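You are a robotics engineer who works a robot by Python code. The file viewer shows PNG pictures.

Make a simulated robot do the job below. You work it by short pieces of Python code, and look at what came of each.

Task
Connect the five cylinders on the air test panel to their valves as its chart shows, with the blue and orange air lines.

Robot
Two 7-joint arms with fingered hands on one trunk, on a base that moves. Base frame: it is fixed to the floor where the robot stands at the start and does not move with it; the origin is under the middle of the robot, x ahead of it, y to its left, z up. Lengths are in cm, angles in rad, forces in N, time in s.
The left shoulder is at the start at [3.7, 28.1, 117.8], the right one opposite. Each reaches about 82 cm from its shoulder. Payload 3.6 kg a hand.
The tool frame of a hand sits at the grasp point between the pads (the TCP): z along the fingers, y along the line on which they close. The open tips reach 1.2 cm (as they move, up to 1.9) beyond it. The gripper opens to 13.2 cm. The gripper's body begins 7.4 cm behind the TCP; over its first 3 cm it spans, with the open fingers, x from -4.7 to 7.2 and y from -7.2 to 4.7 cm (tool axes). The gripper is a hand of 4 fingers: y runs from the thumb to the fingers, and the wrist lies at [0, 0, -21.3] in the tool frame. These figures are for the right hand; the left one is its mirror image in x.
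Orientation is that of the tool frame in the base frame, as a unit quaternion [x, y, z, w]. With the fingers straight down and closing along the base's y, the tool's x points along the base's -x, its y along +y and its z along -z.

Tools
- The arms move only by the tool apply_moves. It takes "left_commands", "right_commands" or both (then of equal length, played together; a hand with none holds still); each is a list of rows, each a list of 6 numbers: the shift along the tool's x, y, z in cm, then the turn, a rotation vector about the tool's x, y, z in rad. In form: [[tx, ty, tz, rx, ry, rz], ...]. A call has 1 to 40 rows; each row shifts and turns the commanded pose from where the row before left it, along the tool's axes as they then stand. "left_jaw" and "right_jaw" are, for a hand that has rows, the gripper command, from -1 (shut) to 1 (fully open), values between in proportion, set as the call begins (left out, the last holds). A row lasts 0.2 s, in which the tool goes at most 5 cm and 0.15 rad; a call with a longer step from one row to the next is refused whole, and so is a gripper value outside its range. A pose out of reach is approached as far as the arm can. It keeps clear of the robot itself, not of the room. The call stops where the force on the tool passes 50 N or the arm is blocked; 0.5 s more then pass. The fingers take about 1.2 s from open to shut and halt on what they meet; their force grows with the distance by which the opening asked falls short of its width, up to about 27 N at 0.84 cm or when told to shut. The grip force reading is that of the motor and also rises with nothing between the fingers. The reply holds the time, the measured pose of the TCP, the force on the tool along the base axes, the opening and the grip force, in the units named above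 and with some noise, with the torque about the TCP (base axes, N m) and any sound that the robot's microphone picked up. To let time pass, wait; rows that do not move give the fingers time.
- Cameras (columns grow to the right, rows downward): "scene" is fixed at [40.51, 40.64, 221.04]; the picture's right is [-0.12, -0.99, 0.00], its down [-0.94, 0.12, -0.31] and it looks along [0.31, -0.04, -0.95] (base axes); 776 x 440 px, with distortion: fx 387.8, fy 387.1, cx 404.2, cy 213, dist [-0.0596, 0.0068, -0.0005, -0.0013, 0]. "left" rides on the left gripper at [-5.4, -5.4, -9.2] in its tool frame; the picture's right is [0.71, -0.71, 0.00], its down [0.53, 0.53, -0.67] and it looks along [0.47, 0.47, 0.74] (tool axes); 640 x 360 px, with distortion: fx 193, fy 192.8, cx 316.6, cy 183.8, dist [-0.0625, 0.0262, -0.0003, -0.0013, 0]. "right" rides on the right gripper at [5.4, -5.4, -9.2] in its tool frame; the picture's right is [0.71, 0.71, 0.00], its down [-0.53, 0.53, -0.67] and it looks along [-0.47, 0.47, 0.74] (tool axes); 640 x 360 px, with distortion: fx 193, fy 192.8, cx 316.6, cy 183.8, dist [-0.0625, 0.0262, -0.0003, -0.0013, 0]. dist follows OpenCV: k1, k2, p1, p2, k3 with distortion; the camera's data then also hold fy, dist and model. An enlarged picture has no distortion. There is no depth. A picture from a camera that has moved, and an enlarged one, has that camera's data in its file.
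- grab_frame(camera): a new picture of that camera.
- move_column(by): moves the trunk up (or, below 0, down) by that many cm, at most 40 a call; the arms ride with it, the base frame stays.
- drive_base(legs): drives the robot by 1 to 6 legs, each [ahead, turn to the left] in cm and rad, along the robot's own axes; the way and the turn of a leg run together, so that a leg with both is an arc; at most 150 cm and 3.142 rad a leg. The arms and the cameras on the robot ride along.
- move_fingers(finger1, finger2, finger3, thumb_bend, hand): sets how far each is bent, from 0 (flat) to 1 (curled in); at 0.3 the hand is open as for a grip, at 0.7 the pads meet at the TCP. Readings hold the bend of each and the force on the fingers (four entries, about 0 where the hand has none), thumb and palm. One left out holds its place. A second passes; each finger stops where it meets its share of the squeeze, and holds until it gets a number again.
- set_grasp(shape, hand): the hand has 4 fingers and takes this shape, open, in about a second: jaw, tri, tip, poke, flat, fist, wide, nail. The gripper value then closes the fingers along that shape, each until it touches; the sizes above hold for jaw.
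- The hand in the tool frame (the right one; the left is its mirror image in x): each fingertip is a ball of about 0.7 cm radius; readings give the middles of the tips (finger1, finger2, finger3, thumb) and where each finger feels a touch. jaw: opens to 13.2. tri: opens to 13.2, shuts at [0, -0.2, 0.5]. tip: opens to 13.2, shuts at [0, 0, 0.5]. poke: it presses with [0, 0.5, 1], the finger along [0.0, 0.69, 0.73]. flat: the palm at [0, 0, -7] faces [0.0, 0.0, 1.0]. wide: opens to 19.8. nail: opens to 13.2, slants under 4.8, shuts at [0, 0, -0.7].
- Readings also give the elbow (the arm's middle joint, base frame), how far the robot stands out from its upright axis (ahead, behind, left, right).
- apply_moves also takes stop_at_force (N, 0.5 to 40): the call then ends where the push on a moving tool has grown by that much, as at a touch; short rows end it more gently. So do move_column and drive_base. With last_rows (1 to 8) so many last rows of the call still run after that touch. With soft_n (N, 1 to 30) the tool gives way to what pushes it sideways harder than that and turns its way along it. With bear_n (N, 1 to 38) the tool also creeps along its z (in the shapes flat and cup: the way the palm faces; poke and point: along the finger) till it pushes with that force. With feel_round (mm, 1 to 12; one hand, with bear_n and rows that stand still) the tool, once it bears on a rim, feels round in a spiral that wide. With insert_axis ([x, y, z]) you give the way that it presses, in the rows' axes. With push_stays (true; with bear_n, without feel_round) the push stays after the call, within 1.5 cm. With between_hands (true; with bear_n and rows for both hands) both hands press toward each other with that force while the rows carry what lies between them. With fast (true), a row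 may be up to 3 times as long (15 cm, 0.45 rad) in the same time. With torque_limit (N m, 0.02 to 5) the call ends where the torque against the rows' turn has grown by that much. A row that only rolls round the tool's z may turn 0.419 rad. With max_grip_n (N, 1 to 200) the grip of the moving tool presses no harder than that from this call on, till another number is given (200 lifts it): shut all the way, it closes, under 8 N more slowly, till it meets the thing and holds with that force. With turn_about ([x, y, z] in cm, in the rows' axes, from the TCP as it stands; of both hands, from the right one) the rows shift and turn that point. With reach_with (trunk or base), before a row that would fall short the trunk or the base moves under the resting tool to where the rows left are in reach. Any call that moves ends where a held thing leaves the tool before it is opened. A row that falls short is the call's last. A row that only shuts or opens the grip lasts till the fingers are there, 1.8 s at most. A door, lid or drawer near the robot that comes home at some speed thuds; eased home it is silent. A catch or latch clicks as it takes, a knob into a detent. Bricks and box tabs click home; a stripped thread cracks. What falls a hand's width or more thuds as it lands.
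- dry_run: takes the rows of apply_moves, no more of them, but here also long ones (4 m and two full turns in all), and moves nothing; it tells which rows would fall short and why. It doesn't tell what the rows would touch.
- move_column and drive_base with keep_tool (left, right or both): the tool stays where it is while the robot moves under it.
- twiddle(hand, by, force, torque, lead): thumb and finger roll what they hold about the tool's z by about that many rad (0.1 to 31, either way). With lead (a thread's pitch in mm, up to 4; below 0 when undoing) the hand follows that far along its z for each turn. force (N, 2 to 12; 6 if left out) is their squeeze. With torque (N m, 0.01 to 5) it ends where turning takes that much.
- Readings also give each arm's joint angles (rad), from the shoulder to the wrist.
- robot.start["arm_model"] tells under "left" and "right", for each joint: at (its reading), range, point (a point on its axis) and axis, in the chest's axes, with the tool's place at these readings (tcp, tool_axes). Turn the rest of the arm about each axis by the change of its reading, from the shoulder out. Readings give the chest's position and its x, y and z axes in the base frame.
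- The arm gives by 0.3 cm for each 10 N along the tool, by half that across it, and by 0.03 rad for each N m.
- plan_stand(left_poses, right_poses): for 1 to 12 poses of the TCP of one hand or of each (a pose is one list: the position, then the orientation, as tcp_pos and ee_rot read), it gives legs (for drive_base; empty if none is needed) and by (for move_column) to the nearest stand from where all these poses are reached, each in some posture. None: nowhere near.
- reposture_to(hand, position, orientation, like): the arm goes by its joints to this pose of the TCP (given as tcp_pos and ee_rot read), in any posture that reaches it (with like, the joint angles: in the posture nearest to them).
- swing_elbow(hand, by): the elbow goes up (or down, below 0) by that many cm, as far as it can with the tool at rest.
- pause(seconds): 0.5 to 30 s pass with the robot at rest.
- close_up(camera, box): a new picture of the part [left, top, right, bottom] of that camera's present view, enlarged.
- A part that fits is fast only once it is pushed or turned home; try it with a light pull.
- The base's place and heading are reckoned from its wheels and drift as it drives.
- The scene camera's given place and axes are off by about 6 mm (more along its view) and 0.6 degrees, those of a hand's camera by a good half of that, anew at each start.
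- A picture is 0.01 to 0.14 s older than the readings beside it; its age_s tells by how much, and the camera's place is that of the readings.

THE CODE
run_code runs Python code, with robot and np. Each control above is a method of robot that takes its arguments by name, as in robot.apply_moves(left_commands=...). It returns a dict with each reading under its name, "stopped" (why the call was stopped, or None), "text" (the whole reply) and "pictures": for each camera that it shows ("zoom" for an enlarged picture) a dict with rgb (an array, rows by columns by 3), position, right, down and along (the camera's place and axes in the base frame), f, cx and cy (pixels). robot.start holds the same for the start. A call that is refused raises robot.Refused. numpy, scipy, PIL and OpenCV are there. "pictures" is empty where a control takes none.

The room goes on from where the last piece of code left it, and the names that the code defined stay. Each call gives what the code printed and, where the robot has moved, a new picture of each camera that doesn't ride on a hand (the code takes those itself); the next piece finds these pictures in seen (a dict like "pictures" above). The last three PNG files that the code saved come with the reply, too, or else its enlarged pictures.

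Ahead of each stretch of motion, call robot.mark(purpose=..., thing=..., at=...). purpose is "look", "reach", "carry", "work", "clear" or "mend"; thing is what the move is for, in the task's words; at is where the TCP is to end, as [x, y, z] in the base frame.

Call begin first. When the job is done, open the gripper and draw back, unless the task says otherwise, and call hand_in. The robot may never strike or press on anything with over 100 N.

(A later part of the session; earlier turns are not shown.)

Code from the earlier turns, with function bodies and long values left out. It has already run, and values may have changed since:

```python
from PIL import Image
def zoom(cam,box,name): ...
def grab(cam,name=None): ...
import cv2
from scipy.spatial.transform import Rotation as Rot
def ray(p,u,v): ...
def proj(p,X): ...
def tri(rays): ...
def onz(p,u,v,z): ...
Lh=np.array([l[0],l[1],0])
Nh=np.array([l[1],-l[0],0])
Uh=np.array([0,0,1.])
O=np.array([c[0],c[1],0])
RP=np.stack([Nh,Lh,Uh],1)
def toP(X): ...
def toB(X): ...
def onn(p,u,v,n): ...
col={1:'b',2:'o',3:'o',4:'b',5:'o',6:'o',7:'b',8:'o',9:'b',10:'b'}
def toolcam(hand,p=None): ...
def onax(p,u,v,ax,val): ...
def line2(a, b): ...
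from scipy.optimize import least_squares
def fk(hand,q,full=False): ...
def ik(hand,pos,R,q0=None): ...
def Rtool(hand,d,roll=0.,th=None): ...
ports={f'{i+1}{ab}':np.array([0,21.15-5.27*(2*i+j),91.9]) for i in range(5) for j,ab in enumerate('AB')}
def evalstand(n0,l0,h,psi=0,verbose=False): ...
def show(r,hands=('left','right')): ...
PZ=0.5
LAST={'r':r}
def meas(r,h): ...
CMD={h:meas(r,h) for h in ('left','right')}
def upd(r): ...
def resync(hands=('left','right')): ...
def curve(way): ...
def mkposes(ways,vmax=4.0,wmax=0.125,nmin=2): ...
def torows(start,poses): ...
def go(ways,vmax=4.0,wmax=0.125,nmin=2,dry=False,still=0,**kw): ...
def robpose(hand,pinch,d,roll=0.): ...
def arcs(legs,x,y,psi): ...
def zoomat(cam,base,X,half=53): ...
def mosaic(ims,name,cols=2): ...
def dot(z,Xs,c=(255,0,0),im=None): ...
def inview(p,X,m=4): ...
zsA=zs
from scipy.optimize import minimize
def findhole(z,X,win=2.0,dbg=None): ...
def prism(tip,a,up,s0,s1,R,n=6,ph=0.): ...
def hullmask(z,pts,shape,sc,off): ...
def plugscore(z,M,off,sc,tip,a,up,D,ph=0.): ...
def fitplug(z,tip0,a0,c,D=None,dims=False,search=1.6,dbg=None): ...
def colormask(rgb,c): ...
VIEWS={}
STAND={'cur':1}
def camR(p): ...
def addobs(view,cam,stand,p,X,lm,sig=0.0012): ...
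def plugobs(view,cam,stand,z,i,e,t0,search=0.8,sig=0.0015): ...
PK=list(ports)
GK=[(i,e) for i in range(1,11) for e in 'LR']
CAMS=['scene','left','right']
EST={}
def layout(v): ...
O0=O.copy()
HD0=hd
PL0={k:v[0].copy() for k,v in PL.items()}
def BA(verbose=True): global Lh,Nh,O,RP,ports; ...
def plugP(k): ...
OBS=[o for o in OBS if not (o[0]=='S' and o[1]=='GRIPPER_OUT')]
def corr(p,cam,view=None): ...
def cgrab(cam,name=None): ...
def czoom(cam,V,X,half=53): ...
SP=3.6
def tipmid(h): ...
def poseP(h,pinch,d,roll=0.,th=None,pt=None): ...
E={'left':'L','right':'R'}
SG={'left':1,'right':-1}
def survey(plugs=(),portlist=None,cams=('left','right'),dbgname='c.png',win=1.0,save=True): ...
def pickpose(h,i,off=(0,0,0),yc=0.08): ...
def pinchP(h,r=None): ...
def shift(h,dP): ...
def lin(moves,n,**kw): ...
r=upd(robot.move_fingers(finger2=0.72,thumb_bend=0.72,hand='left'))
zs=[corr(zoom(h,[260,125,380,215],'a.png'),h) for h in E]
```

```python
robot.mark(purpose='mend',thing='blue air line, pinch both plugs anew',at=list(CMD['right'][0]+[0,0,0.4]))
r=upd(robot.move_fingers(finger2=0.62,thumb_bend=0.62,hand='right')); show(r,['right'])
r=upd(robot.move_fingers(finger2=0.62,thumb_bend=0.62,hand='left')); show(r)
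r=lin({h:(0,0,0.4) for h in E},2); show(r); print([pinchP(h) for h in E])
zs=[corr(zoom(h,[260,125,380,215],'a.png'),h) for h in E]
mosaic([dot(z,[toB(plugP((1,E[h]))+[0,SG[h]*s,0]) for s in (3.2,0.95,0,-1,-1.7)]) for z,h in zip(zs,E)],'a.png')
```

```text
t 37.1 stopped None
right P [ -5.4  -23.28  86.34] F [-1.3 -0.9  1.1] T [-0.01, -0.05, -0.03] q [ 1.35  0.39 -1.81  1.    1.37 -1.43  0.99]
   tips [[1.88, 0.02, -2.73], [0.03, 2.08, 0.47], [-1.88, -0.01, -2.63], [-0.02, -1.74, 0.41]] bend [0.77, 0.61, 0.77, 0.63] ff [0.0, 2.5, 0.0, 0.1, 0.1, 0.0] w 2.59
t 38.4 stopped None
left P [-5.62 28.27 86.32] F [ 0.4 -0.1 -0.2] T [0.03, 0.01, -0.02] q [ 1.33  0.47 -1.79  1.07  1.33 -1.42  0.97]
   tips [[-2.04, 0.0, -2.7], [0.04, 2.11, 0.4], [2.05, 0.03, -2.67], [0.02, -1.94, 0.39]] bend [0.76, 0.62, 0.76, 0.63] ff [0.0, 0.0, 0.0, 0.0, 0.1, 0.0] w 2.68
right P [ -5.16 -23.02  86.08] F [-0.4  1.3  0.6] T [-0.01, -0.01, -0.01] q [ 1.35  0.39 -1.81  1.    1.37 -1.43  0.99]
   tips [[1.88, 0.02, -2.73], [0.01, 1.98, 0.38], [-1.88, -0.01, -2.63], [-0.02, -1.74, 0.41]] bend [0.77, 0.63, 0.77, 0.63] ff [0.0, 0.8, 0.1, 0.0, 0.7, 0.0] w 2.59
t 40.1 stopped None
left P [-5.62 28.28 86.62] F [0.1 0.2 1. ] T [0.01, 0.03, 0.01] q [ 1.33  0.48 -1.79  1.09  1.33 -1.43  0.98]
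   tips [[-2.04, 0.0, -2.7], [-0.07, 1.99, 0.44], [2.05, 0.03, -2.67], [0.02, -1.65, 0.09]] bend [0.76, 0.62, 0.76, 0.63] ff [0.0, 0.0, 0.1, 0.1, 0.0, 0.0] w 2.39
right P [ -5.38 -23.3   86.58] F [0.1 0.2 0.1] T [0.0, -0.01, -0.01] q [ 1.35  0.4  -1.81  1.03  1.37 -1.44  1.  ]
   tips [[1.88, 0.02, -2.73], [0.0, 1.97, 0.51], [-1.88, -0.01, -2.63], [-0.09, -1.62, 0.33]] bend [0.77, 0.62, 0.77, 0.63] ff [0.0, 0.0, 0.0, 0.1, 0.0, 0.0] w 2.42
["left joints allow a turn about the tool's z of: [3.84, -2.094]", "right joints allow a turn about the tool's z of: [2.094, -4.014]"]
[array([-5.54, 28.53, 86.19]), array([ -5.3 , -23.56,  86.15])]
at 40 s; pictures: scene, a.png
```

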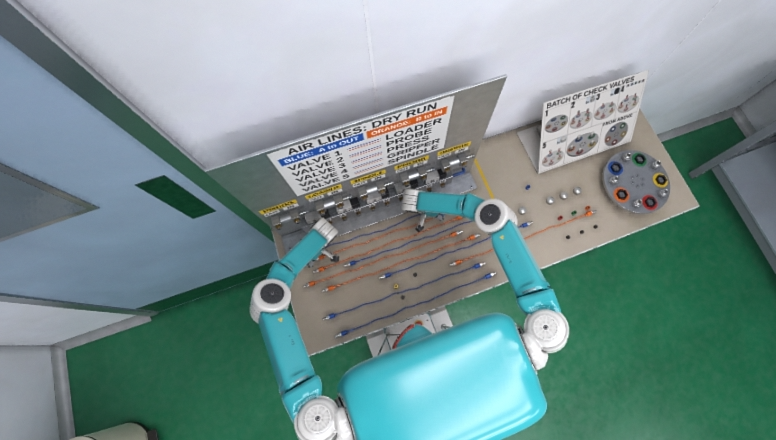

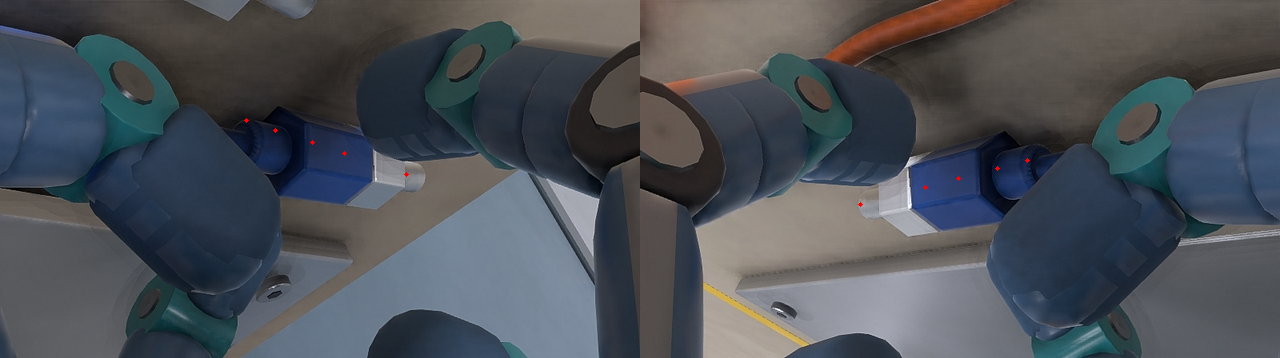

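```python
r=lin({'left':(0.3,0.1,-0.22),'right':(0.05,0,-0.2)},2); print([pinchP(h) for h in E])
def st(r,h): print(h,'P',pinchP(h,r),'F',np.array(r[h+'_contact_force'])@RP,'tips',np.array(r[h+'_fingertips'])[[1,3]].ravel(),'bend',r[h+'_bend'][1::2],'ff',r[h+'_finger forces'],'touch',r.get(h+'_touch'))
st(r,'left');st(r,'right')
r=upd(robot.move_fingers(finger2=0.69,thumb_bend=0.69,hand='right')); st(r,'right')
zs=[corr(zoom(h,[260,125,380,215],'a.png'),h) for h in E]
mosaic([dot(z,[toB(plugP((1,E[h]))+[0,SG[h]*s,0]) for s in (3.2,0.95,0,-1,-1.7)]) for z,h in zip(zs,E)],'a.png')
```

```text
[array([-5.17, 28.74, 86.11]), array([ -5.18, -23.62,  85.93])]
left P [-5.17 28.74 86.11] F [ 0.67  0.67 -0.2 ] tips [-0.07  1.99  0.44  0.02 -1.65  0.09] bend [0.62, 0.63] ff [0.0, 0.0, 0.0, 0.1, 0.1, 0.1] touch None
right P [ -5.18 -23.62  85.93] F [-0.14 -0.17  0.7 ] tips [ 0.    1.97  0.51 -0.09 -1.62  0.33] bend [0.62, 0.63] ff [0.0, 0.1, 0.1, 0.0, 0.0, 0.1] touch None
right P [ -5.25 -23.36  86.29] F [-0.61  1.37  5.9 ] tips [-0.01  1.45  0.92  0.   -0.59  0.1 ] bend [0.63, 0.7] ff [0.0, 11.7, 0.1, 0.0, 6.9, 0.2] touch [None, [0.17, 1.17, 1.29], None, [0.04, -0.44, 0.76]]
at 42 s; pictures: scene, a.png
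```

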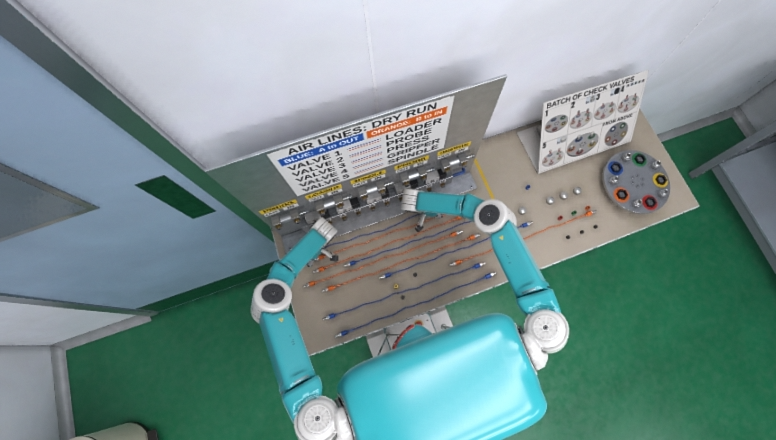

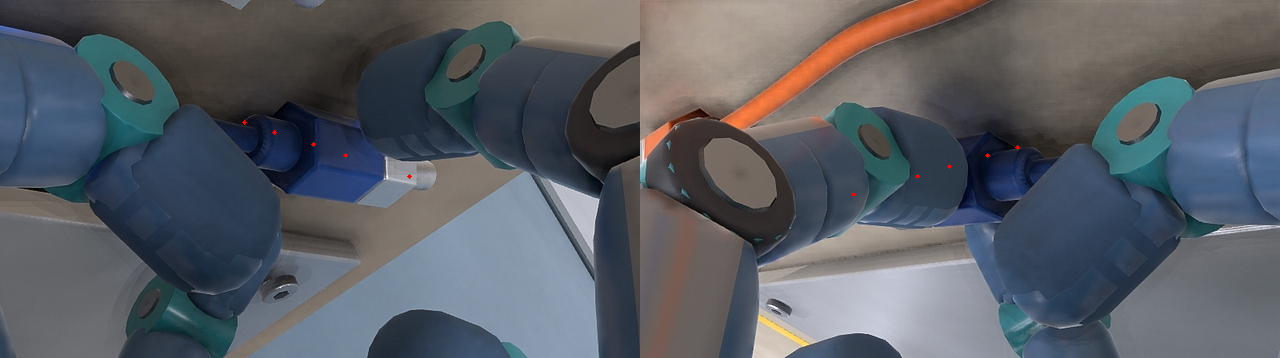

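```python
robot.mark(purpose='carry',thing='blue air line, right plug',at=list(CMD['right'][0]+[0,0,1.5]))
r=lin({'right':(-0.8,1.2,1.5)},4); st(r,'right'); print(r['stopped'])
z=corr(zoom('right',[260,125,380,215],'a.png'),'right')
```

```text
right P [ -6.06 -22.33  87.5 ] F [ 0.98  0.7  -1.  ] tips [-0.06  1.5   1.11 -0.01 -0.46  0.15] bend [0.63, 0.7] ff [0.0, 4.8, 0.0, 0.0, 4.8, 0.1] touch [None, [0.03, 1.03, 0.98], None, [0.09, -0.31, 0.94]]
None
at 43 s; pictures: scene, a.png
```

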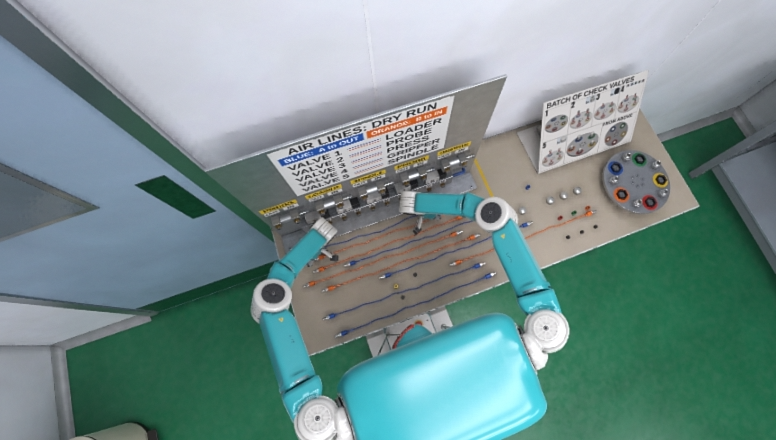

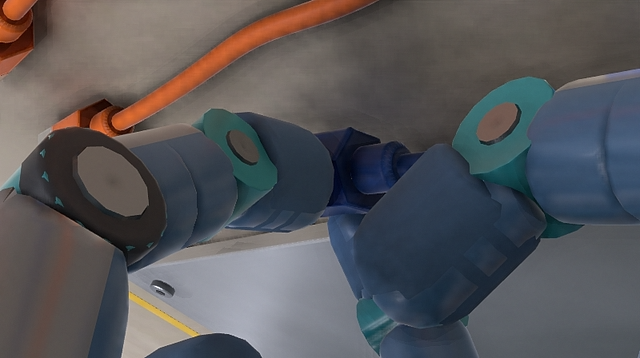

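```python
robot.mark(purpose='carry',thing='blue air line, right plug (firm up the pinch)',at=list(CMD['right'][0]))
r=upd(robot.move_fingers(finger2=0.70,hand='right')); st(r,'right'); print(r['right_grip_force'],r['right_grip_width'])
def tcam(h,z):
    T=toolcam(h); R=camR(T); c=EST['cam',h]; q=dict(z); q['position']=T['position']+R@c[:3]; q['right'],q['down'],q['along']=(R@Rot.from_rotvec(c[3:]).as_matrix()).T; return q
def handview(h,box=[260,125,380,215]):
    z=robot.close_up(camera=h,box=box)['pictures']['zoom']; q=tcam(h,z); im=z['rgb'].copy(); r=LAST['r']
    for t in np.array(r[h+'_fingertips'])[[1,3]]:
        w=t-q['position']; w/=np.linalg.norm(w); e1=np.cross(w,[0,0,1.]); e1/=np.linalg.norm(e1); e2=np.cross(w,e1)
        an=np.linspace(0,2*np.pi,40); uv=proj(q,t+0.7*(np.outer(np.cos(an),e1)+np.outer(np.sin(an),e2)))
        cv2.polylines(im,[uv.astype(np.int32)],True,(255,255,0),1)
    for t in (r.get(h+'_touch') or []):
        if t is not None: dot(q,np.array(t),im=im)
    return q,im
q,im=handview('right'); Image.fromarray(im).save('a.png')
```

```text
right P [ -6.06 -22.35  87.46] F [-0.05 -0.19  0.6 ] tips [-0.02  1.86  1.    0.03 -0.09 -0.29] bend [0.61, 0.79] ff [0.0, 4.4, 0.0, 0.0, 4.2, 0.0] touch [None, [0.1, 1.39, 0.92], None, [0.22, 0.2, 0.44]]
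4.5 1.54
at 45 s; pictures: scene, a.png
```

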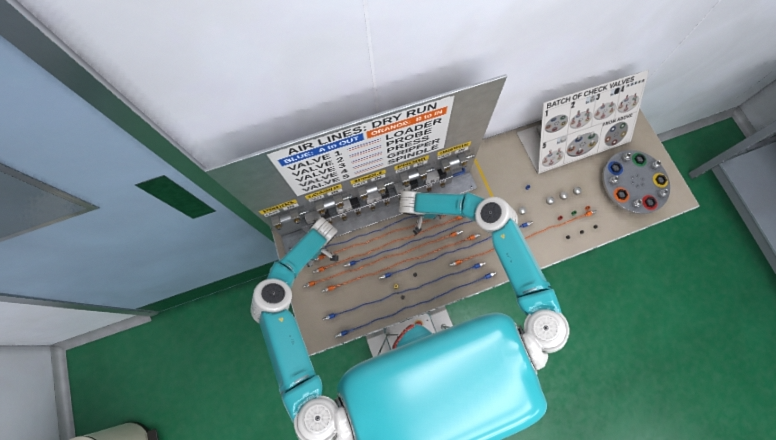

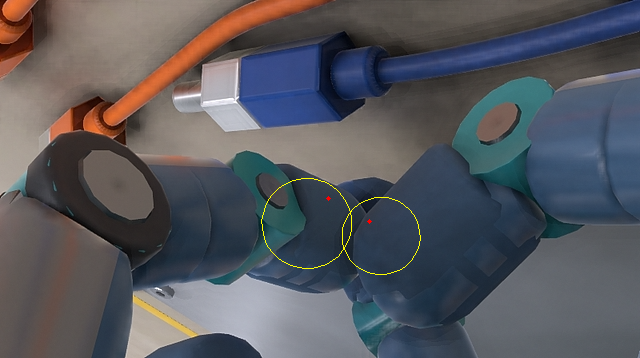

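```python
r=upd(robot.pause(seconds=0.5)); st(r,'right'); print(r['right_grip_force'],r['right_grip_width'],r['right_fingertips'],r['right_bend'])
q,im=handview('right',[220,110,440,260]); Image.fromarray(im).save('a.png')
```

```text
right P [ -6.06 -22.34  87.47] F [ 0.98 -0.64 -0.2 ] tips [ 0.03  1.02  0.85 -0.02 -0.62  0.28] bend [0.66, 0.7] ff [0.1, 0.0, 0.0, 0.0, 0.0, 0.0] touch None
0.1 2.17 [[1.88, 0.02, -2.73], [0.03, 1.02, 0.85], [-1.88, -0.01, -2.63], [-0.02, -0.62, 0.28]] [0.77, 0.66, 0.77, 0.7]
at 45 s; pictures: scene, a.png
```

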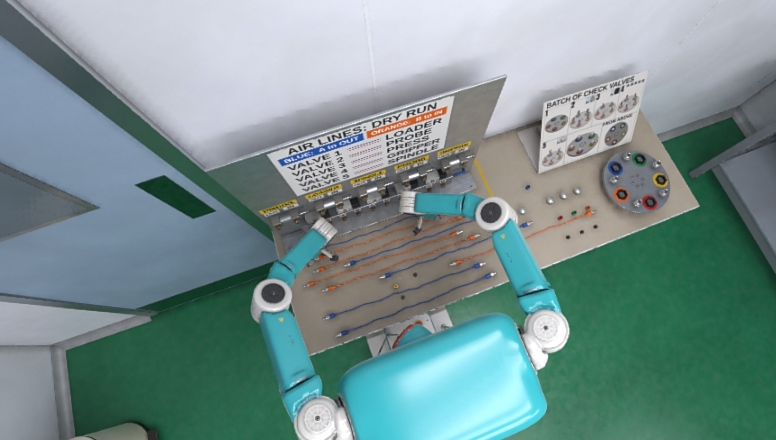

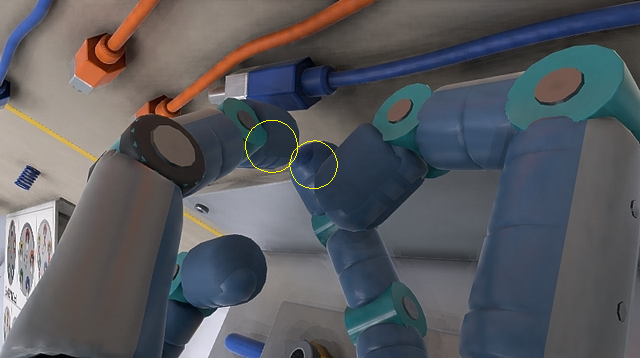

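```python
robot.mark(purpose='mend',thing='blue air line, right plug (open the pinch anew)',at=list(shift('right',(-1.5,1,1))[0]))
r=lin({'right':(-1.5,1,1)},2)
r=upd(robot.move_fingers(finger2=0.5,thumb_bend=0.5,hand='right')); st(r,'right')
q,im1=handview('right',[220,110,440,260])
r=upd(robot.move_fingers(finger2=0.61,thumb_bend=0.61,hand='right')); st(r,'right')
q,im2=handview('right',[220,110,440,260]); mosaic([im1,im2],'a.png')
```

```text
right P [ -7.58 -21.35  88.48] F [-0.02 -0.51 -0.2 ] tips [ 0.01  3.1   0.46  0.01 -3.51  0.25] bend [0.55, 0.5] ff [0.0, 0.0, 0.1, 0.1, 0.0, 0.0] touch None
right P [ -7.58 -21.35  88.48] F [ 0.51 -0.02 -0.1 ] tips [-0.02  2.11  0.65  0.02 -1.89  0.3 ] bend [0.61, 0.62] ff [0.0, 0.1, 0.0, 0.0, 0.0, 0.0] touch None
at 48 s; pictures: scene, a.png
```

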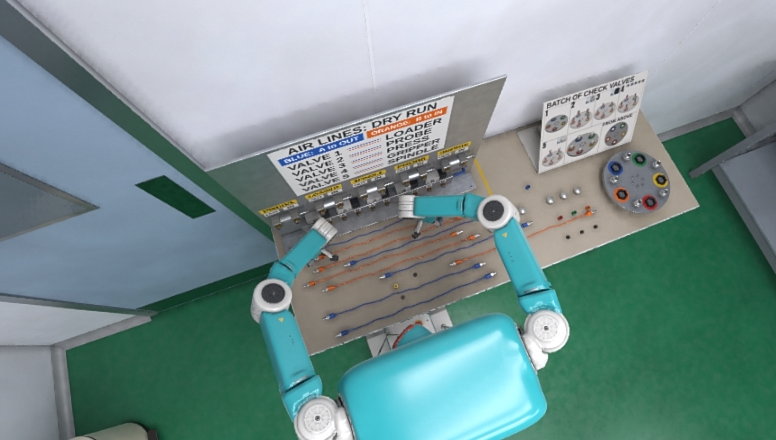

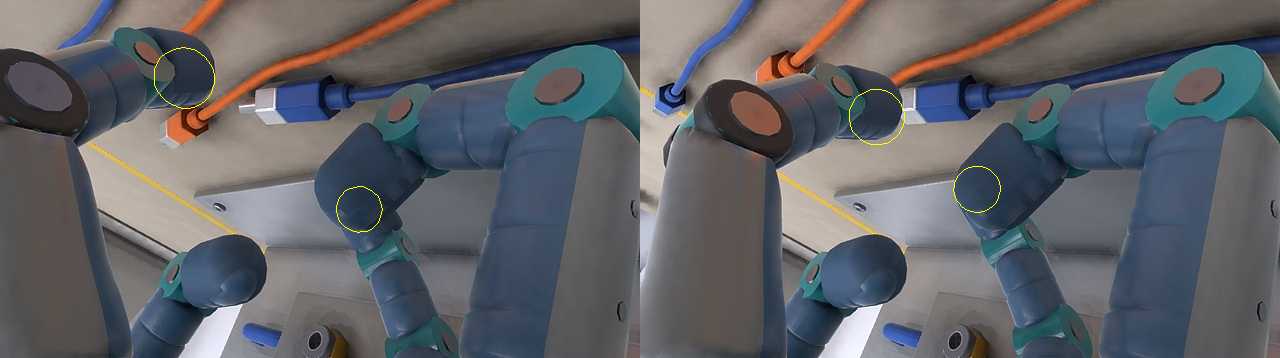

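```python
AL=np.radians(9); RA=Rot.from_euler('x',AL).as_matrix()   # pinch frame in the tool frame
PT=np.array([0,0.0,0.53])
def poseP(h,pinch,d,roll=0.,th=None,pt=None):
    R=RP@Rtool(h,d,roll,th)@RA.T; pt=PT if pt is None else pt
    return (toB(pinch)-R@pt,R)
def pinchP(h,r=None):
    p,R=meas(r or LAST['r'],h); return toP(p+R@PT)
def tipsP(h):
    p,R=CMD[h]; return np.array([toP(p+R@np.array(t)) for t in LAST['r'][h+'_fingertips']])
def locate(h,k,guess,a0=None,search=0.8,half=75,dbg=None):
    V=cgrab(h); X=toB(guess); z=czoom(h,V,X,half); a0=Lh*SG[h] if a0 is None else a0
    tip,a,q,_=fitplug(z,X+a0*3.2,a0,col[k],search=search,dbg=dbg); return toP(tip-a*3.2),a@RP,q
dbg=[]
print(locate('left',1,plugP((1,'L')),dbg=dbg)); print(locate('right',1,plugP((1,'R'))+[-1,0.5,0],search=1.6,dbg=dbg)); mosaic(dbg,'b.png')
print(tipsP('left'))
```

```text
(array([-5.19, 30.45, 85.51]), array([0.06, 1.  , 0.  ]), np.float64(0.845810705973623))
(array([ -6.86, -22.84,  85.51]), array([-0.15, -0.99,  0.  ]), np.float64(0.8199921135646687))
[[-5.35 25.37 87.7 ]
 [-3.36 28.67 86.01]
 [-5.3  28.9  89.77]
 [-7.   28.57 86.37]]
at 48 s; pictures: b.png
```

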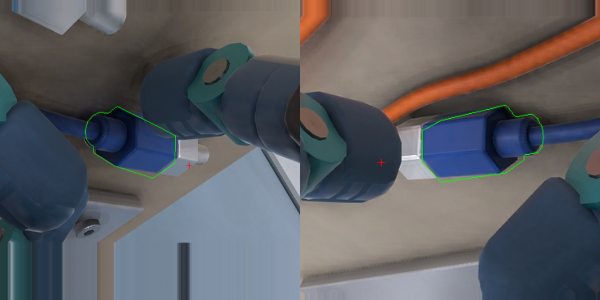

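```python
def plugscore(z,M,off,sc,tip,a,up,D,ph=0.):
    sh=M.shape
    m=hullmask(z,prism(tip,a,up,D['s2'],D['s3'],D['Rc'],6,ph),sh,sc,off)|hullmask(z,prism(tip,a,up,D['s3'],D['s4'],D['rb'],12),sh,sc,off)|hullmask(z,prism(tip,a,up,D['s4'],D['s4']+0.8,0.2,8),sh,sc,off)
    if (z['position']-(tip-a*D['s2']))@a>0: m&=~hullmask(z,prism(tip,a,up,D['s1'],D['s2'],D['Rc'],6,ph),sh,sc,off)
    return m
dbg=[]
for z,cam,i,e in ((zsA[0],'left',2,'L'),(zsA[0],'left',1,'L'),(zsA[2],'right',2,'R'),(zsA[2],'right',3,'R'),(zsA[3],'right',5,'R'),(zsA[3],'right',6,'R')):
    zc=corr(z,cam,'V1'+cam); a0=Lh*(1 if e=='L' else -1)
    tip,a,q,d=fitplug(zc,toB(plugP((i,e)))+a0*3.2,a0,col[i],dims=True,search=0.0,dbg=dbg); print(i,e,toP(tip-a*3.2)-plugP((i,e)),a@RP,round(q,2),{k:round(float(v),2) for k,v in d.items()})
mosaic(dbg,'b.png',3)
zc=corr(zsA[0],'left','V1left')
for nm,uv,dz in (('rear top',(121,37),.6),('sleeve/nut top',(226,87),.6),('nut front top',(277,111),.6),('tip',(326,166),0),('boot end',(66,42),0),('rear top2',(108,77),.6),('sl/nut top2',(219,124),.6),('nut front 2',(272,141),.6)):
    print(nm,toP(onz(zc,*uv,85.51+dz)))
```

```text
2 L [ 0.01 -0.01  0.  ] [-0.01  1.    0.  ] 0.95 {'Rc': 0.76, 's1': 1.25, 's2': 2.25, 's3': 4.1, 's4': 4.99, 'rb': 0.38, 'rs': 0.3}
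1 L [0.01 0.   0.  ] [0. 1. 0.] 0.92 {'Rc': 0.71, 's1': 1.25, 's2': 2.25, 's3': 4.19, 's4': 4.99, 'rb': 0.35, 'rs': 0.3}
2 R [-0.    0.04  0.  ] [-0.01 -1.    0.  ] 0.96 {'Rc': 0.74, 's1': 1.25, 's2': 2.25, 's3': 3.98, 's4': 5.14, 'rb': 0.31, 'rs': 0.3}
3 R [-0.01  0.03  0.  ] [ 0.01 -1.    0.  ] 0.96 {'Rc': 0.74, 's1': 1.25, 's2': 2.25, 's3': 3.99, 's4': 5.21, 'rb': 0.31, 'rs': 0.3}
5 R [0.   0.03 0.  ] [-0.02 -1.    0.  ] 0.98 {'Rc': 0.73, 's1': 1.25, 's2': 2.25, 's3': 4.0, 's4': 4.85, 'rb': 0.39, 'rs': 0.3}
6 R [0.01 0.03 0.  ] [-0.01 -1.    0.  ] 0.95 {'Rc': 0.72, 's1': 1.25, 's2': 2.25, 's3': 4.18, 's4': 5.07, 'rb': 0.3, 'rs': 0.3}
rear top [-8.87 21.75 86.11]
sleeve/nut top [-8.92 23.55 86.11]
nut front top [-8.95 24.52 86.11]
tip [-7.9  26.02 85.51]
boot end [-7.88 21.16 85.51]
rear top2 [-7.93 21.8  86.11]
sl/nut top2 [-8.05 23.72 86.11]
nut front 2 [-8.23 24.69 86.11]
at 48 s; pictures: b.png
```

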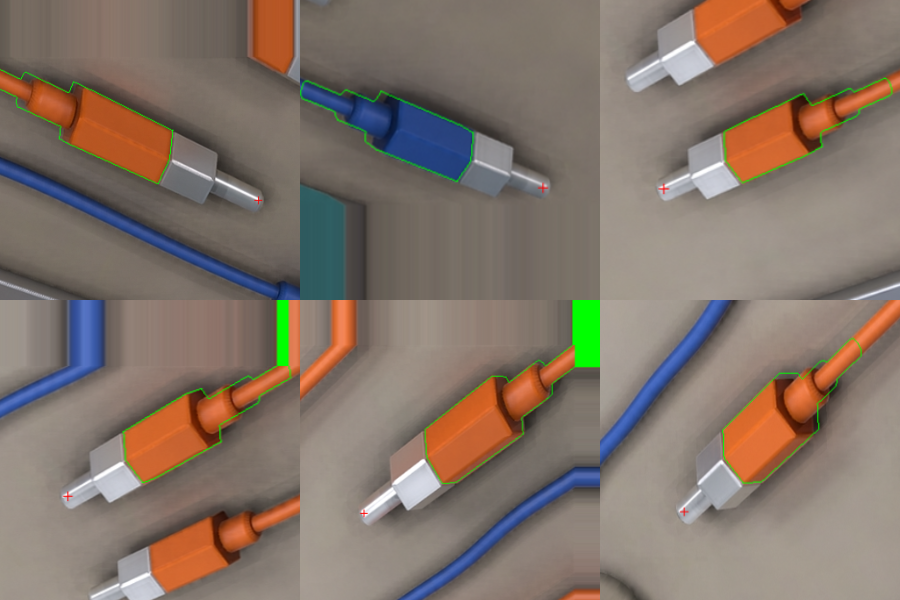

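```python
import inspect
DIM=dict(Rc=0.735,s1=1.4,s2=2.38,s3=4.28,s4=4.95,rb=0.4,rs=0.3); SC=3.33
def fitplug(z,ctr,a0,c,search=0.8,dbg=None,yaw=True,up=Uh):
    """fits the sleeve centre in the plane through ctr normal to up"""
    D=DIM; box=proj(z,np.array([ctr+[i,j,k] for i in(-4,4) for j in(-4,4) for k in (-1,1)])); H,W=z['rgb'].shape[:2]
    x0,y0=np.clip(box.min(0),0,[W,H]).astype(int); x1,y1=np.clip(box.max(0),0,[W,H]).astype(int); off=np.array([x0,y0])
    sc=2 if z['f']/np.linalg.norm(ctr-z['position'])<30 else 1
    crop=cv2.resize(z['rgb'][y0:y1,x0:x1],None,fx=sc,fy=sc,interpolation=cv2.INTER_LINEAR); M=colormask(crop,c); Wt=np.where(M,1.,np.where(crop.max(2)<48,0.3,-1.))
    b0=np.cross(up,a0)
    def mk(v):
        a=Rot.from_rotvec(up*v[2]*0.2*yaw).apply(a0); return ctr+a0*v[0]+b0*v[1]+a*SC,a
    def cost(v):
        tip,a=mk(v); return -Wt[plugscore(z,M,off,sc,tip,a,up,D)].sum()
    gs=[(cost([i,j,0]),i,j) for i in np.arange(-search,search+.01,.4) for j in np.arange(-min(search,1.2),min(search,1.2)+.01,.4)]
    v=np.array(list(min(gs)[1:])+[0.])
    for st_ in (0.25,0.08): v=minimize(cost,v,method='Nelder-Mead',options=dict(initial_simplex=np.r_[[v],v+st_*np.eye(3)],xatol=3e-3,fatol=1,maxfev=300)).x
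    tip,a=mk(v); m=plugscore(z,M,off,sc,tip,a,up,D); q=(Wt[m]>0).mean() if m.any() else 0
    if dbg is not None:
        im=crop.copy(); cs,_=cv2.findContours(m.astype(np.uint8),cv2.RETR_LIST,cv2.CHAIN_APPROX_NONE); cv2.drawContours(im,cs,-1,(0,255,0),1)
        u=(proj(z,tip)-off+.5)*sc; cv2.drawMarker(im,(int(u[0]),int(u[1])),(255,0,0),0,8)
        cu=(proj(z,tip-a*2.8)-off+.5)*sc; w=int(3.2*z['f']*sc/((ctr-z['position'])@z['along']))
        dbg.append(cv2.resize(cv2.getRectSubPix(im,(2*w,2*w),(float(np.clip(cu[0],0,im.shape[1]-1)),float(np.clip(cu[1],0,im.shape[0]-1)))),(300,300)))
    return tip-a*SC,a,q
def locate(h,k,guess,a0=None,search=0.8,half=75,dbg=None,cam=None,yaw=True):
    cam=cam or h; V=cgrab(cam); X=toB(guess); z=czoom(cam,V,X,half); a0=Lh*SG[h] if a0 is None else RP@np.array(a0,float)
    c,a,q=fitplug(z,X,a0,col[k],search=search,dbg=dbg,yaw=yaw); return toP(c),a@RP,round(float(q),2)
ZPRI=(85.66,0.07)
def BA(verbose=True):
    global O,Nh,Lh,RP,ports
    stands=sorted({v[1] for v in VIEWS.values()}|{STAND['cur']}); vs=list(VIEWS)
    blocks={'lay':(np.array([5.27,91.5,14.3,6.15,1.85,104,0]),np.array([1,5,1,1,2,5,1.])),'zp':(np.array([ZPRI[0]]),np.array([ZPRI[1]]))}
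    for s in stands: blocks['st',s]=(np.array([O0[0],O0[1],HD0]),np.array([5,5,.1]))
    for c in CAMS: blocks['cam',c]=(np.zeros(6),np.array([.45,.45,.7,.008,.008,.008]) if c=='scene' else np.array([.2,.2,.3,.0045,.0045,.0045]))
    for v in vs:
        if VIEWS[v][0]!='scene': blocks['v',v]=(np.zeros(6),np.array([.1,.1,.1,.002,.002,.002]))
    for k in GK: blocks['g',k]=(PL0[k][:2]-[0,3.2*(1 if k[1]=='L' else -1)],np.array([3,3.]))
    for k in PK: blocks['p',k]=(np.zeros(2),np.array([.02,.02]))
    keys=list(blocks); idx={};n=0
    for k in keys: idx[k]=slice(n,n+len(blocks[k][0])); n+=len(blocks[k][0])
    x0=np.concatenate([blocks[k][0] for k in keys]); sg=np.concatenate([blocks[k][1] for k in keys])
    xi=np.concatenate([EST.get(k,blocks[k][0]) for k in keys])
    byv={v:[o for o in OBS if o[0]==v] for v in vs}
    def res(u,raw=False):
        x=x0+u*sg; g=lambda k:x[idx[k]]; P=layout(g('lay')); out=[]
        for v in vs:
            if not byv[v]: continue
            cam,st,p,R=VIEWS[v]; c=g(('cam',cam)); p2=p+R@c[:3]; R2=R@Rot.from_rotvec(c[3:]).as_matrix()
            if cam!='scene': w=g(('v',v)); p2=p2+w[:3]; R2=Rot.from_rotvec(w[3:]).as_matrix()@R2
            s=g(('st',st)); cs,sn=np.cos(s[2]),np.sin(s[2]); Rs=np.array([[cs,-sn,0],[sn,cs,0],[0,0,1]])
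            X=np.array([P[o[1]]+np.r_[0,g(('p',o[1]))] if isinstance(o[1],str) else np.r_[g(('g',o[1])),g('zp')] for o in byv[v]])
            d=(X@Rs.T+[s[0],s[1],0]-p2)@R2; L=np.linalg.norm(d,axis=1,keepdims=True); e=d/L-np.array([o[2] for o in byv[v]])
            out.append(e*L if raw else e/np.sqrt(np.array([o[3] for o in byv[v]])[:,None]**2+(0.02/L)**2))
        return out if raw else np.r_[np.concatenate(out).ravel(),u]
    s=least_squares(res,(xi-x0)/sg,method='lm',max_nfev=4000); x=x0+s.x*sg
    sd=np.sqrt(np.diag(np.linalg.inv(s.jac.T@s.jac)))*sg
    for k in keys: EST[k]=x[idx[k]]
    st=EST['st',STAND['cur']]; O=np.array([st[0],st[1],0]); Nh=np.array([np.cos(st[2]),np.sin(st[2]),0]); Lh=np.array([-Nh[1],Nh[0],0]); RP=np.stack([Nh,Lh,Uh],1)
    ports={k:v+np.r_[0,EST['p',k]] for k,v in layout(EST['lay']).items()}
    if verbose:
        with np.printoptions(precision=3):
            for k in ['lay','zp']+[('st',s_) for s_ in stands]+[('cam',c) for c in CAMS]: print(k,EST[k],'+-',sd[idx[k]])
        for v,e in zip([v for v in vs if byv[v]],res(s.x,True)):
            m=np.linalg.norm(e,axis=1); print(v,len(m),'rms %.3f max %.3f'%(np.sqrt((m**2).mean()),m.max()),byv[v][int(m.argmax())][1],EST.get(('v',v),np.zeros(3))[:3])
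BA()
dbg=[]
print(plugP((1,'L')))
print(locate('left',1,plugP((1,'L')),dbg=dbg)); print(locate('right',1,plugP((1,'R'))+[-1.5,1,0],search=0.8,dbg=dbg)); 
print(locate('left',1,plugP((1,'L')),dbg=dbg,cam='scene',half=64));print(locate('right',1,plugP((1,'R'))+[-1.5,1,0],dbg=dbg,cam='scene',half=64)); mosaic(dbg,'b.png',4)
print(tipsP('left'))
```

```text
lay [  5.254  92.084  14.224   6.012   1.807 104.586   0.01 ] +- [0.017 0.08  0.046 0.047 0.042 0.096 0.061]
zp [85.643] +- [0.065]
('st', 0) [83.855 45.537  0.23 ] +- [0.236 0.244 0.003]
('st', 1) [83.297 44.939  0.228] +- [0.178 0.17  0.004]
('cam', 'scene') [ 0.213  0.054  0.259 -0.001  0.001 -0.006] +- [0.344 0.398 0.358 0.003 0.003 0.003]
('cam', 'left') [-0.126  0.167  0.02  -0.003  0.003  0.001] +- [0.155 0.129 0.177 0.003 0.003 0.003]
('cam', 'right') [-0.094 -0.074 -0.161  0.002  0.002 -0.002] +- [0.157 0.126 0.177 0.002 0.003 0.002]
V1left 6 rms 0.017 max 0.033 1A [-0.01  0.08 -0.03]
V1right 8 rms 0.012 max 0.019 (1, 'R') [-0.01  0.    0.04]
S 40 rms 0.020 max 0.042 5A [0. 0. 0.]
R0 12 rms 0.025 max 0.046 (10, 'R') [-0.01  0.   -0.01]
L0 3 rms 0.027 max 0.039 (9, 'L') [0.02 0.01 0.01]
V2left 5 rms 0.006 max 0.010 1B [ 0.04 -0.07  0.05]
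V2right 4 rms 0.008 max 0.012 (3, 'R') [-0.02 -0.02 -0.03]
[-5.42 29.03 85.64]
(array([-5.31, 30.13, 85.64]), array([0., 1., 0.]), 0.88)
(array([ -6.92, -22.66,  85.64]), array([-0.23, -0.97,  0.  ]), 0.9)
(array([-4.98, 28.3 , 85.64]), array([-0.03,  1.  ,  0.  ]), 0.0)
(array([ -5.81, -23.61,  85.64]), array([-0.01, -1.  ,  0.  ]), 0.0)
[[-5.28 25.37 87.7 ]
 [-3.3  28.67 86.01]
 [-5.24 28.9  89.77]
 [-6.93 28.57 86.37]]
at 48 s; pictures: b.png
```

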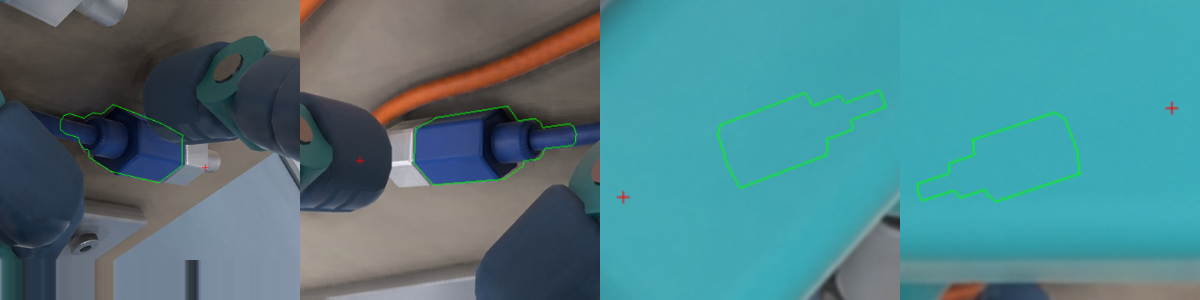

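```python
SP=3.65; TH=np.radians(31.5)
def gripat(h,c,a,off=(0,0,0),z=85.9):
    a=np.array([a[0],a[1],0.]); a/=np.linalg.norm(a); p=np.array(c,float)-a*(SP-SC); p[2]=z
    return poseP(h,p+np.array([off[0],0,off[2]])-a*off[1],a)
cL=np.array([-5.31,30.05,85.64]); aL=[0,1,0]
robot.mark(purpose='reach',thing='blue air line, left plug',at=list(gripat('left',cL,aL)[0]))
r=go({'left':[gripat('left',cL,aL,(0,0.3,0.25)),gripat('left',cL,aL)]},vmax=0.5,wmax=0.05,stop_at_force=3); st(r,'left'); print(tipsP('left'))
q,im1=handview('left')
r=upd(robot.move_fingers(finger2=0.665,thumb_bend=0.655,hand='left')); st(r,'left')
q,im2=handview('left'); mosaic([im1,im2],'a.png')
```

```text
left P [-5.15 29.72 86.  ] F [-0.34 -0.13 -0.5 ] tips [-0.07  1.99  0.44  0.02 -1.65  0.09] bend [0.62, 0.63] ff [0.0, 0.1, 0.1, 0.0, 0.1, 0.0] touch None
[[-5.82 26.32 87.55]
 [-3.36 29.46 86.2 ]
 [-5.78 29.82 89.67]
 [-7.01 29.65 86.06]]
left P [-5.17 29.68 86.  ] F [1.09 0.26 0.1 ] tips [ 0.02  1.45  0.5   0.   -1.19  0.31] bend [0.66, 0.66] ff [0.0, 0.1, 0.1, 0.0, 0.1, 0.0] touch None
at 51 s; pictures: scene, a.png
```

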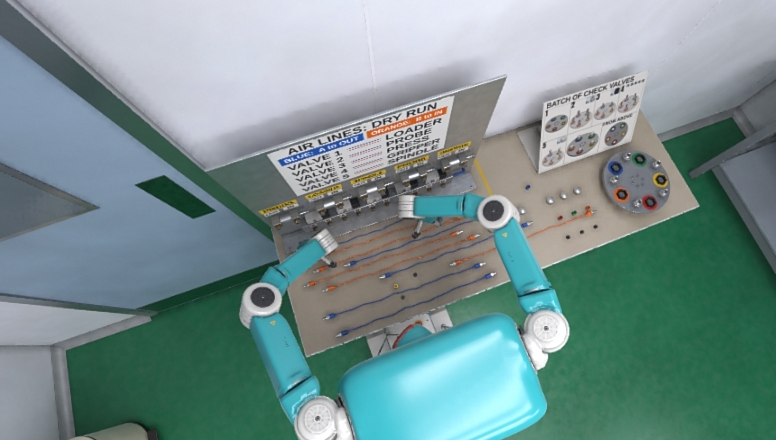

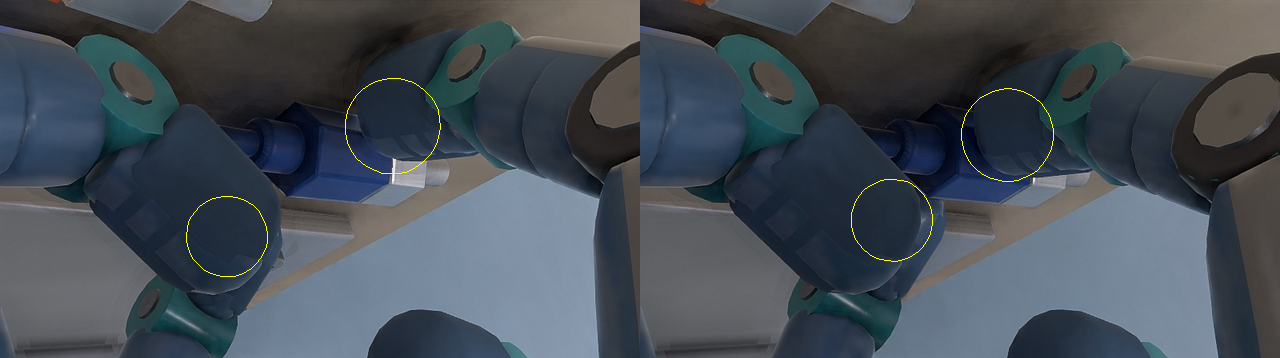

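```python
r=lin({'left':(0,0,-0.6)},8,stop_at_force=2); st(r,'left'); print(r['stopped']); print(tipsP('left'))
q,im2=handview('left'); mosaic([im2],'a.png',1)
```

```text
left P [-5.29 29.62 85.68] F [-0.06  0.63  1.7 ] tips [ 0.01  1.45  0.59  0.03 -0.97 -0.42] bend [0.65, 0.65] ff [0.1, 4.0, 0.0, 0.1, 1.8, 0.0] touch [None, [-0.31, 1.03, 1.0], None, [0.12, -0.44, 0.34]]
stopped in row 6 (left hand): the force on the tool changed by as much as was asked; the commanded pose now lies on the row's line, as far along as the tool got
[[-5.79 26.21 87.35]
 [-3.85 29.54 85.84]
 [-5.78 29.72 89.45]
 [-6.4  29.23 86.37]]
at 53 s; pictures: scene, a.png
```

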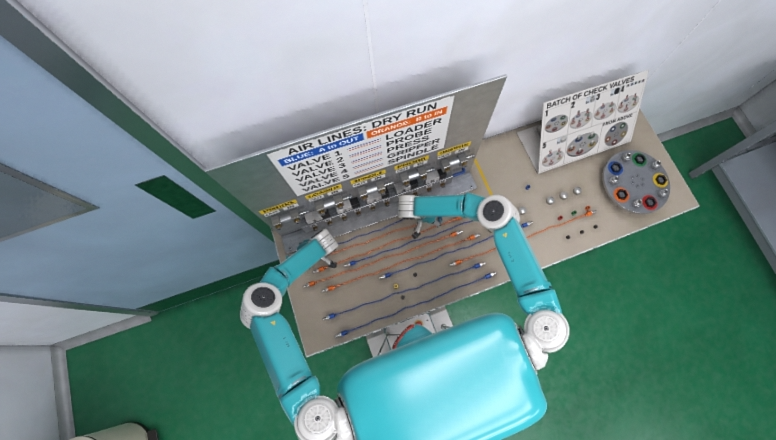

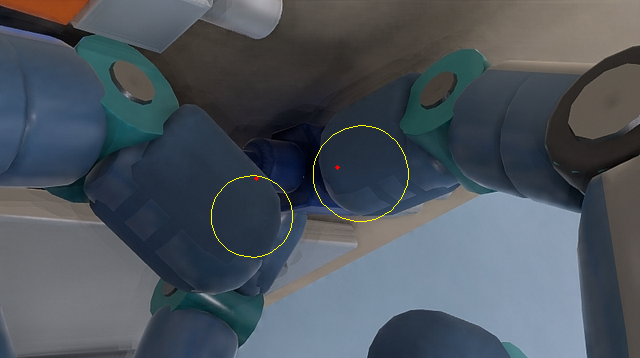

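```python
import time
robot.mark(purpose='mend',thing='blue air line, left plug (pinch anew, lightly)',at=list(CMD['left'][0]))
r=upd(robot.move_fingers(finger2=0.63,thumb_bend=0.62,hand='left')); st(r,'left')
r=lin({'left':(0,0,0.15)},2,max_grip_n=3); st(r,'left'); print(tipsP('left'))
dbg=[]; print(locate('left',1,cL,dbg=dbg,search=0.4))
q,im1=handview('left'); mosaic([im1,dbg[0]],'a.png')
```

```text
left P [-5.24 29.69 85.58] F [ 0.33 -0.79  0.4 ] tips [-0.01  1.8   0.51  0.01 -1.11 -0.16] bend [0.63, 0.65] ff [0.0, 0.0, 0.0, 0.0, 0.1, 0.0] touch None
left P [-5.18 29.82 85.79] F [0.34 0.13 0.4 ] tips [-0.01  1.8   0.51  0.04 -1.42 -0.13] bend [0.63, 0.63] ff [0.1, 0.0, 0.1, 0.1, 0.1, 0.0] touch None
[[-5.79 26.21 87.5 ]
 [-3.52 29.46 86.09]
 [-5.78 29.72 89.6 ]
 [-6.8  29.42 86.21]]
(array([-5.29, 29.63, 85.64]), array([0.35, 0.94, 0.  ]), 0.95)
at 55 s; pictures: scene, a.png
```

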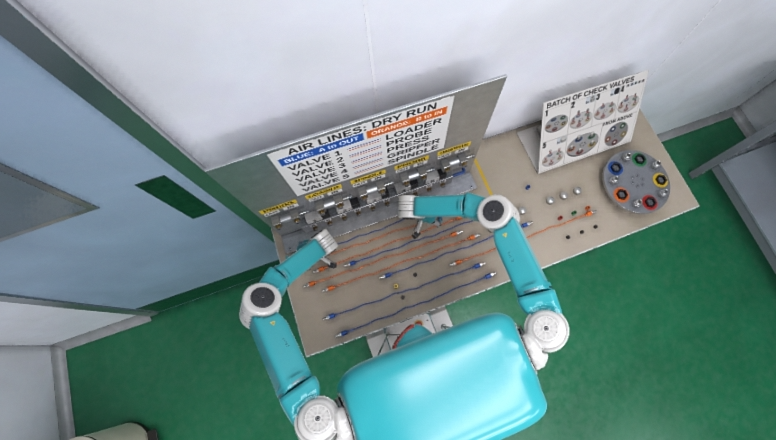

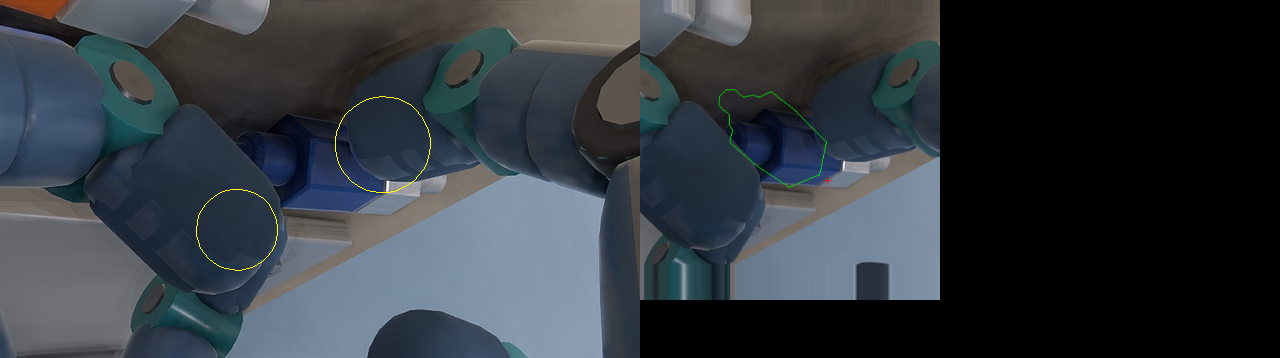

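```python
r=upd(robot.move_fingers(finger2=0.68,thumb_bend=0.67,hand='left')); st(r,'left')
q,im1=handview('left')
robot.mark(purpose='carry',thing='blue air line, left plug',at=list(shift('left',(-0.5,-0.5,1.6))[0]))
r=lin({'left':(-0.5,-0.5,1.6)},4); st(r,'left')
q,im2=handview('left'); mosaic([im1,im2],'a.png')
```

```text
left P [-5.17 29.81 85.78] F [-0.11 -0.49 -0.6 ] tips [ 0.04  1.68  0.5   0.   -0.77 -0.04] bend [0.64, 0.65] ff [0.0, 0.0, 0.0, 0.0, 0.2, 0.0] touch None
left P [-5.76 29.29 87.19] F [-0.34 -0.13  1.  ] tips [ 0.02  1.21  0.47 -0.11 -0.58  0.06] bend [0.66, 0.68] ff [0.0, 0.0, 0.2, 0.0, 0.0, 0.0] touch None
at 58 s; pictures: scene, a.png
```

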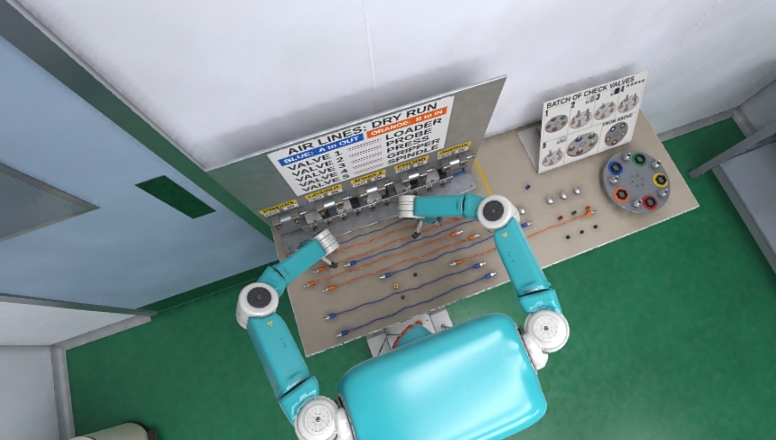

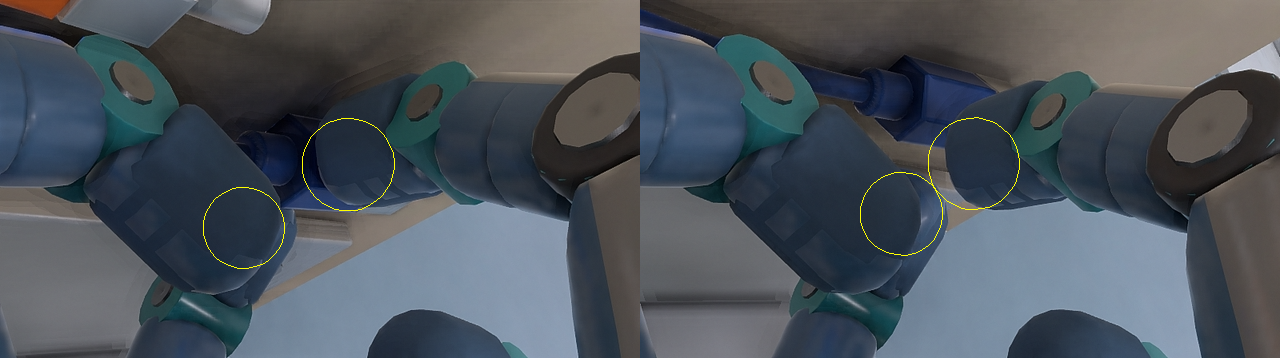

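```python
robot.mark(purpose='mend',thing='blue air line, left plug (pinch anew)',at=list(CMD['left'][0]))
AL=0.; RA=np.eye(3); PT=np.array([0,0.1,0.25]); SP=3.55
r=go({'left':[gripat('left',cL,aL,(-0.2,1.2,2.0),z=85.8)]},vmax=1.0,wmax=0.06,max_grip_n=14); st(r,'left')
r=upd(robot.move_fingers(finger2=0.605,thumb_bend=0.595,hand='left')); st(r,'left')
def fitplug(z,ctr,a0,c,search=0.8,dbg=None,yaw=True,up=Uh):
    D=DIM; box=proj(z,np.array([ctr+[i,j,k] for i in(-4,4) for j in(-4,4) for k in (-1,1)])); H,W=z['rgb'].shape[:2]
    x0,y0=np.clip(box.min(0),0,[W,H]).astype(int); x1,y1=np.clip(box.max(0),0,[W,H]).astype(int); off=np.array([x0,y0])
    sc=2 if z['f']/np.linalg.norm(ctr-z['position'])<30 else 1
    crop=cv2.resize(z['rgb'][y0:y1,x0:x1],None,fx=sc,fy=sc,interpolation=cv2.INTER_LINEAR); M=colormask(crop,c)
    x=cv2.GaussianBlur(crop.astype(np.float32),(0,0),1.0)+1
    dark=(crop.max(2)<48)&((x[...,2]/x[...,0]>1.35) if c=='b' else (x[...,0]/x[...,2]>1.7))
    Wt=np.where(M,1.,np.where(dark,0.5,-1.))
    b0=np.cross(up,a0)
    def mk(v):
        a=Rot.from_rotvec(up*v[2]*0.2*yaw).apply(a0); return ctr+a0*v[0]+b0*v[1]+a*SC,a
    def cost(v):
        tip,a=mk(v); return -Wt[plugscore(z,M,off,sc,tip,a,up,D)].sum()
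    gs=[(cost([i,j,0]),i,j) for i in np.arange(-search,search+.01,.4) for j in np.arange(-min(search,1.2),min(search,1.2)+.01,.4)]
    v=np.array(list(min(gs)[1:])+[0.])
    for st_ in (0.25,0.08): v=minimize(cost,v,method='Nelder-Mead',options=dict(initial_simplex=np.r_[[v],v+st_*np.eye(3)],xatol=3e-3,fatol=1,maxfev=300)).x
    tip,a=mk(v); m=plugscore(z,M,off,sc,tip,a,up,D); q=(Wt[m]>0).mean() if m.any() else 0
    if dbg is not None:
        im=crop.copy(); cs,_=cv2.findContours(m.astype(np.uint8),cv2.RETR_LIST,cv2.CHAIN_APPROX_NONE); cv2.drawContours(im,cs,-1,(0,255,0),1)
        u=(proj(z,tip)-off+.5)*sc; cv2.drawMarker(im,(int(u[0]),int(u[1])),(255,0,0),0,8)
        cu=(proj(z,tip-a*2.8)-off+.5)*sc; w=int(3.2*z['f']*sc/((ctr-z['position'])@z['along']))
        dbg.append(cv2.resize(cv2.getRectSubPix(im,(2*w,2*w),(float(np.clip(cu[0],0,im.shape[1]-1)),float(np.clip(cu[1],0,im.shape[0]-1)))),(300,300)))
    return tip-a*SC,a,q
dbg=[]; print(locate('left',1,cL,dbg=dbg,search=0.4))
q,im1=handview('left'); mosaic([im1,dbg[0]],'a.png')
```

```text
left P [-5.51 28.71 87.72] F [ 0.59  0.79 -0.4 ] tips [ 0.03  0.98  0.42  0.08 -0.66  0.16] bend [0.68, 0.69] ff [0.1, 0.0, 0.0, 0.0, 0.1, 0.1] touch None
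left P [-5.47 28.75 87.76] F [ 0.28 -0.58 -1.  ] tips [ 0.08  2.24  0.48  0.   -1.95  0.06] bend [0.61, 0.6] ff [0.0, 0.0, 0.1, 0.0, 0.0, 0.0] touch None
(array([-5.26, 30.12, 85.64]), array([-0.06,  1.  ,  0.  ]), 0.91)
at 60 s; pictures: scene, a.png
```

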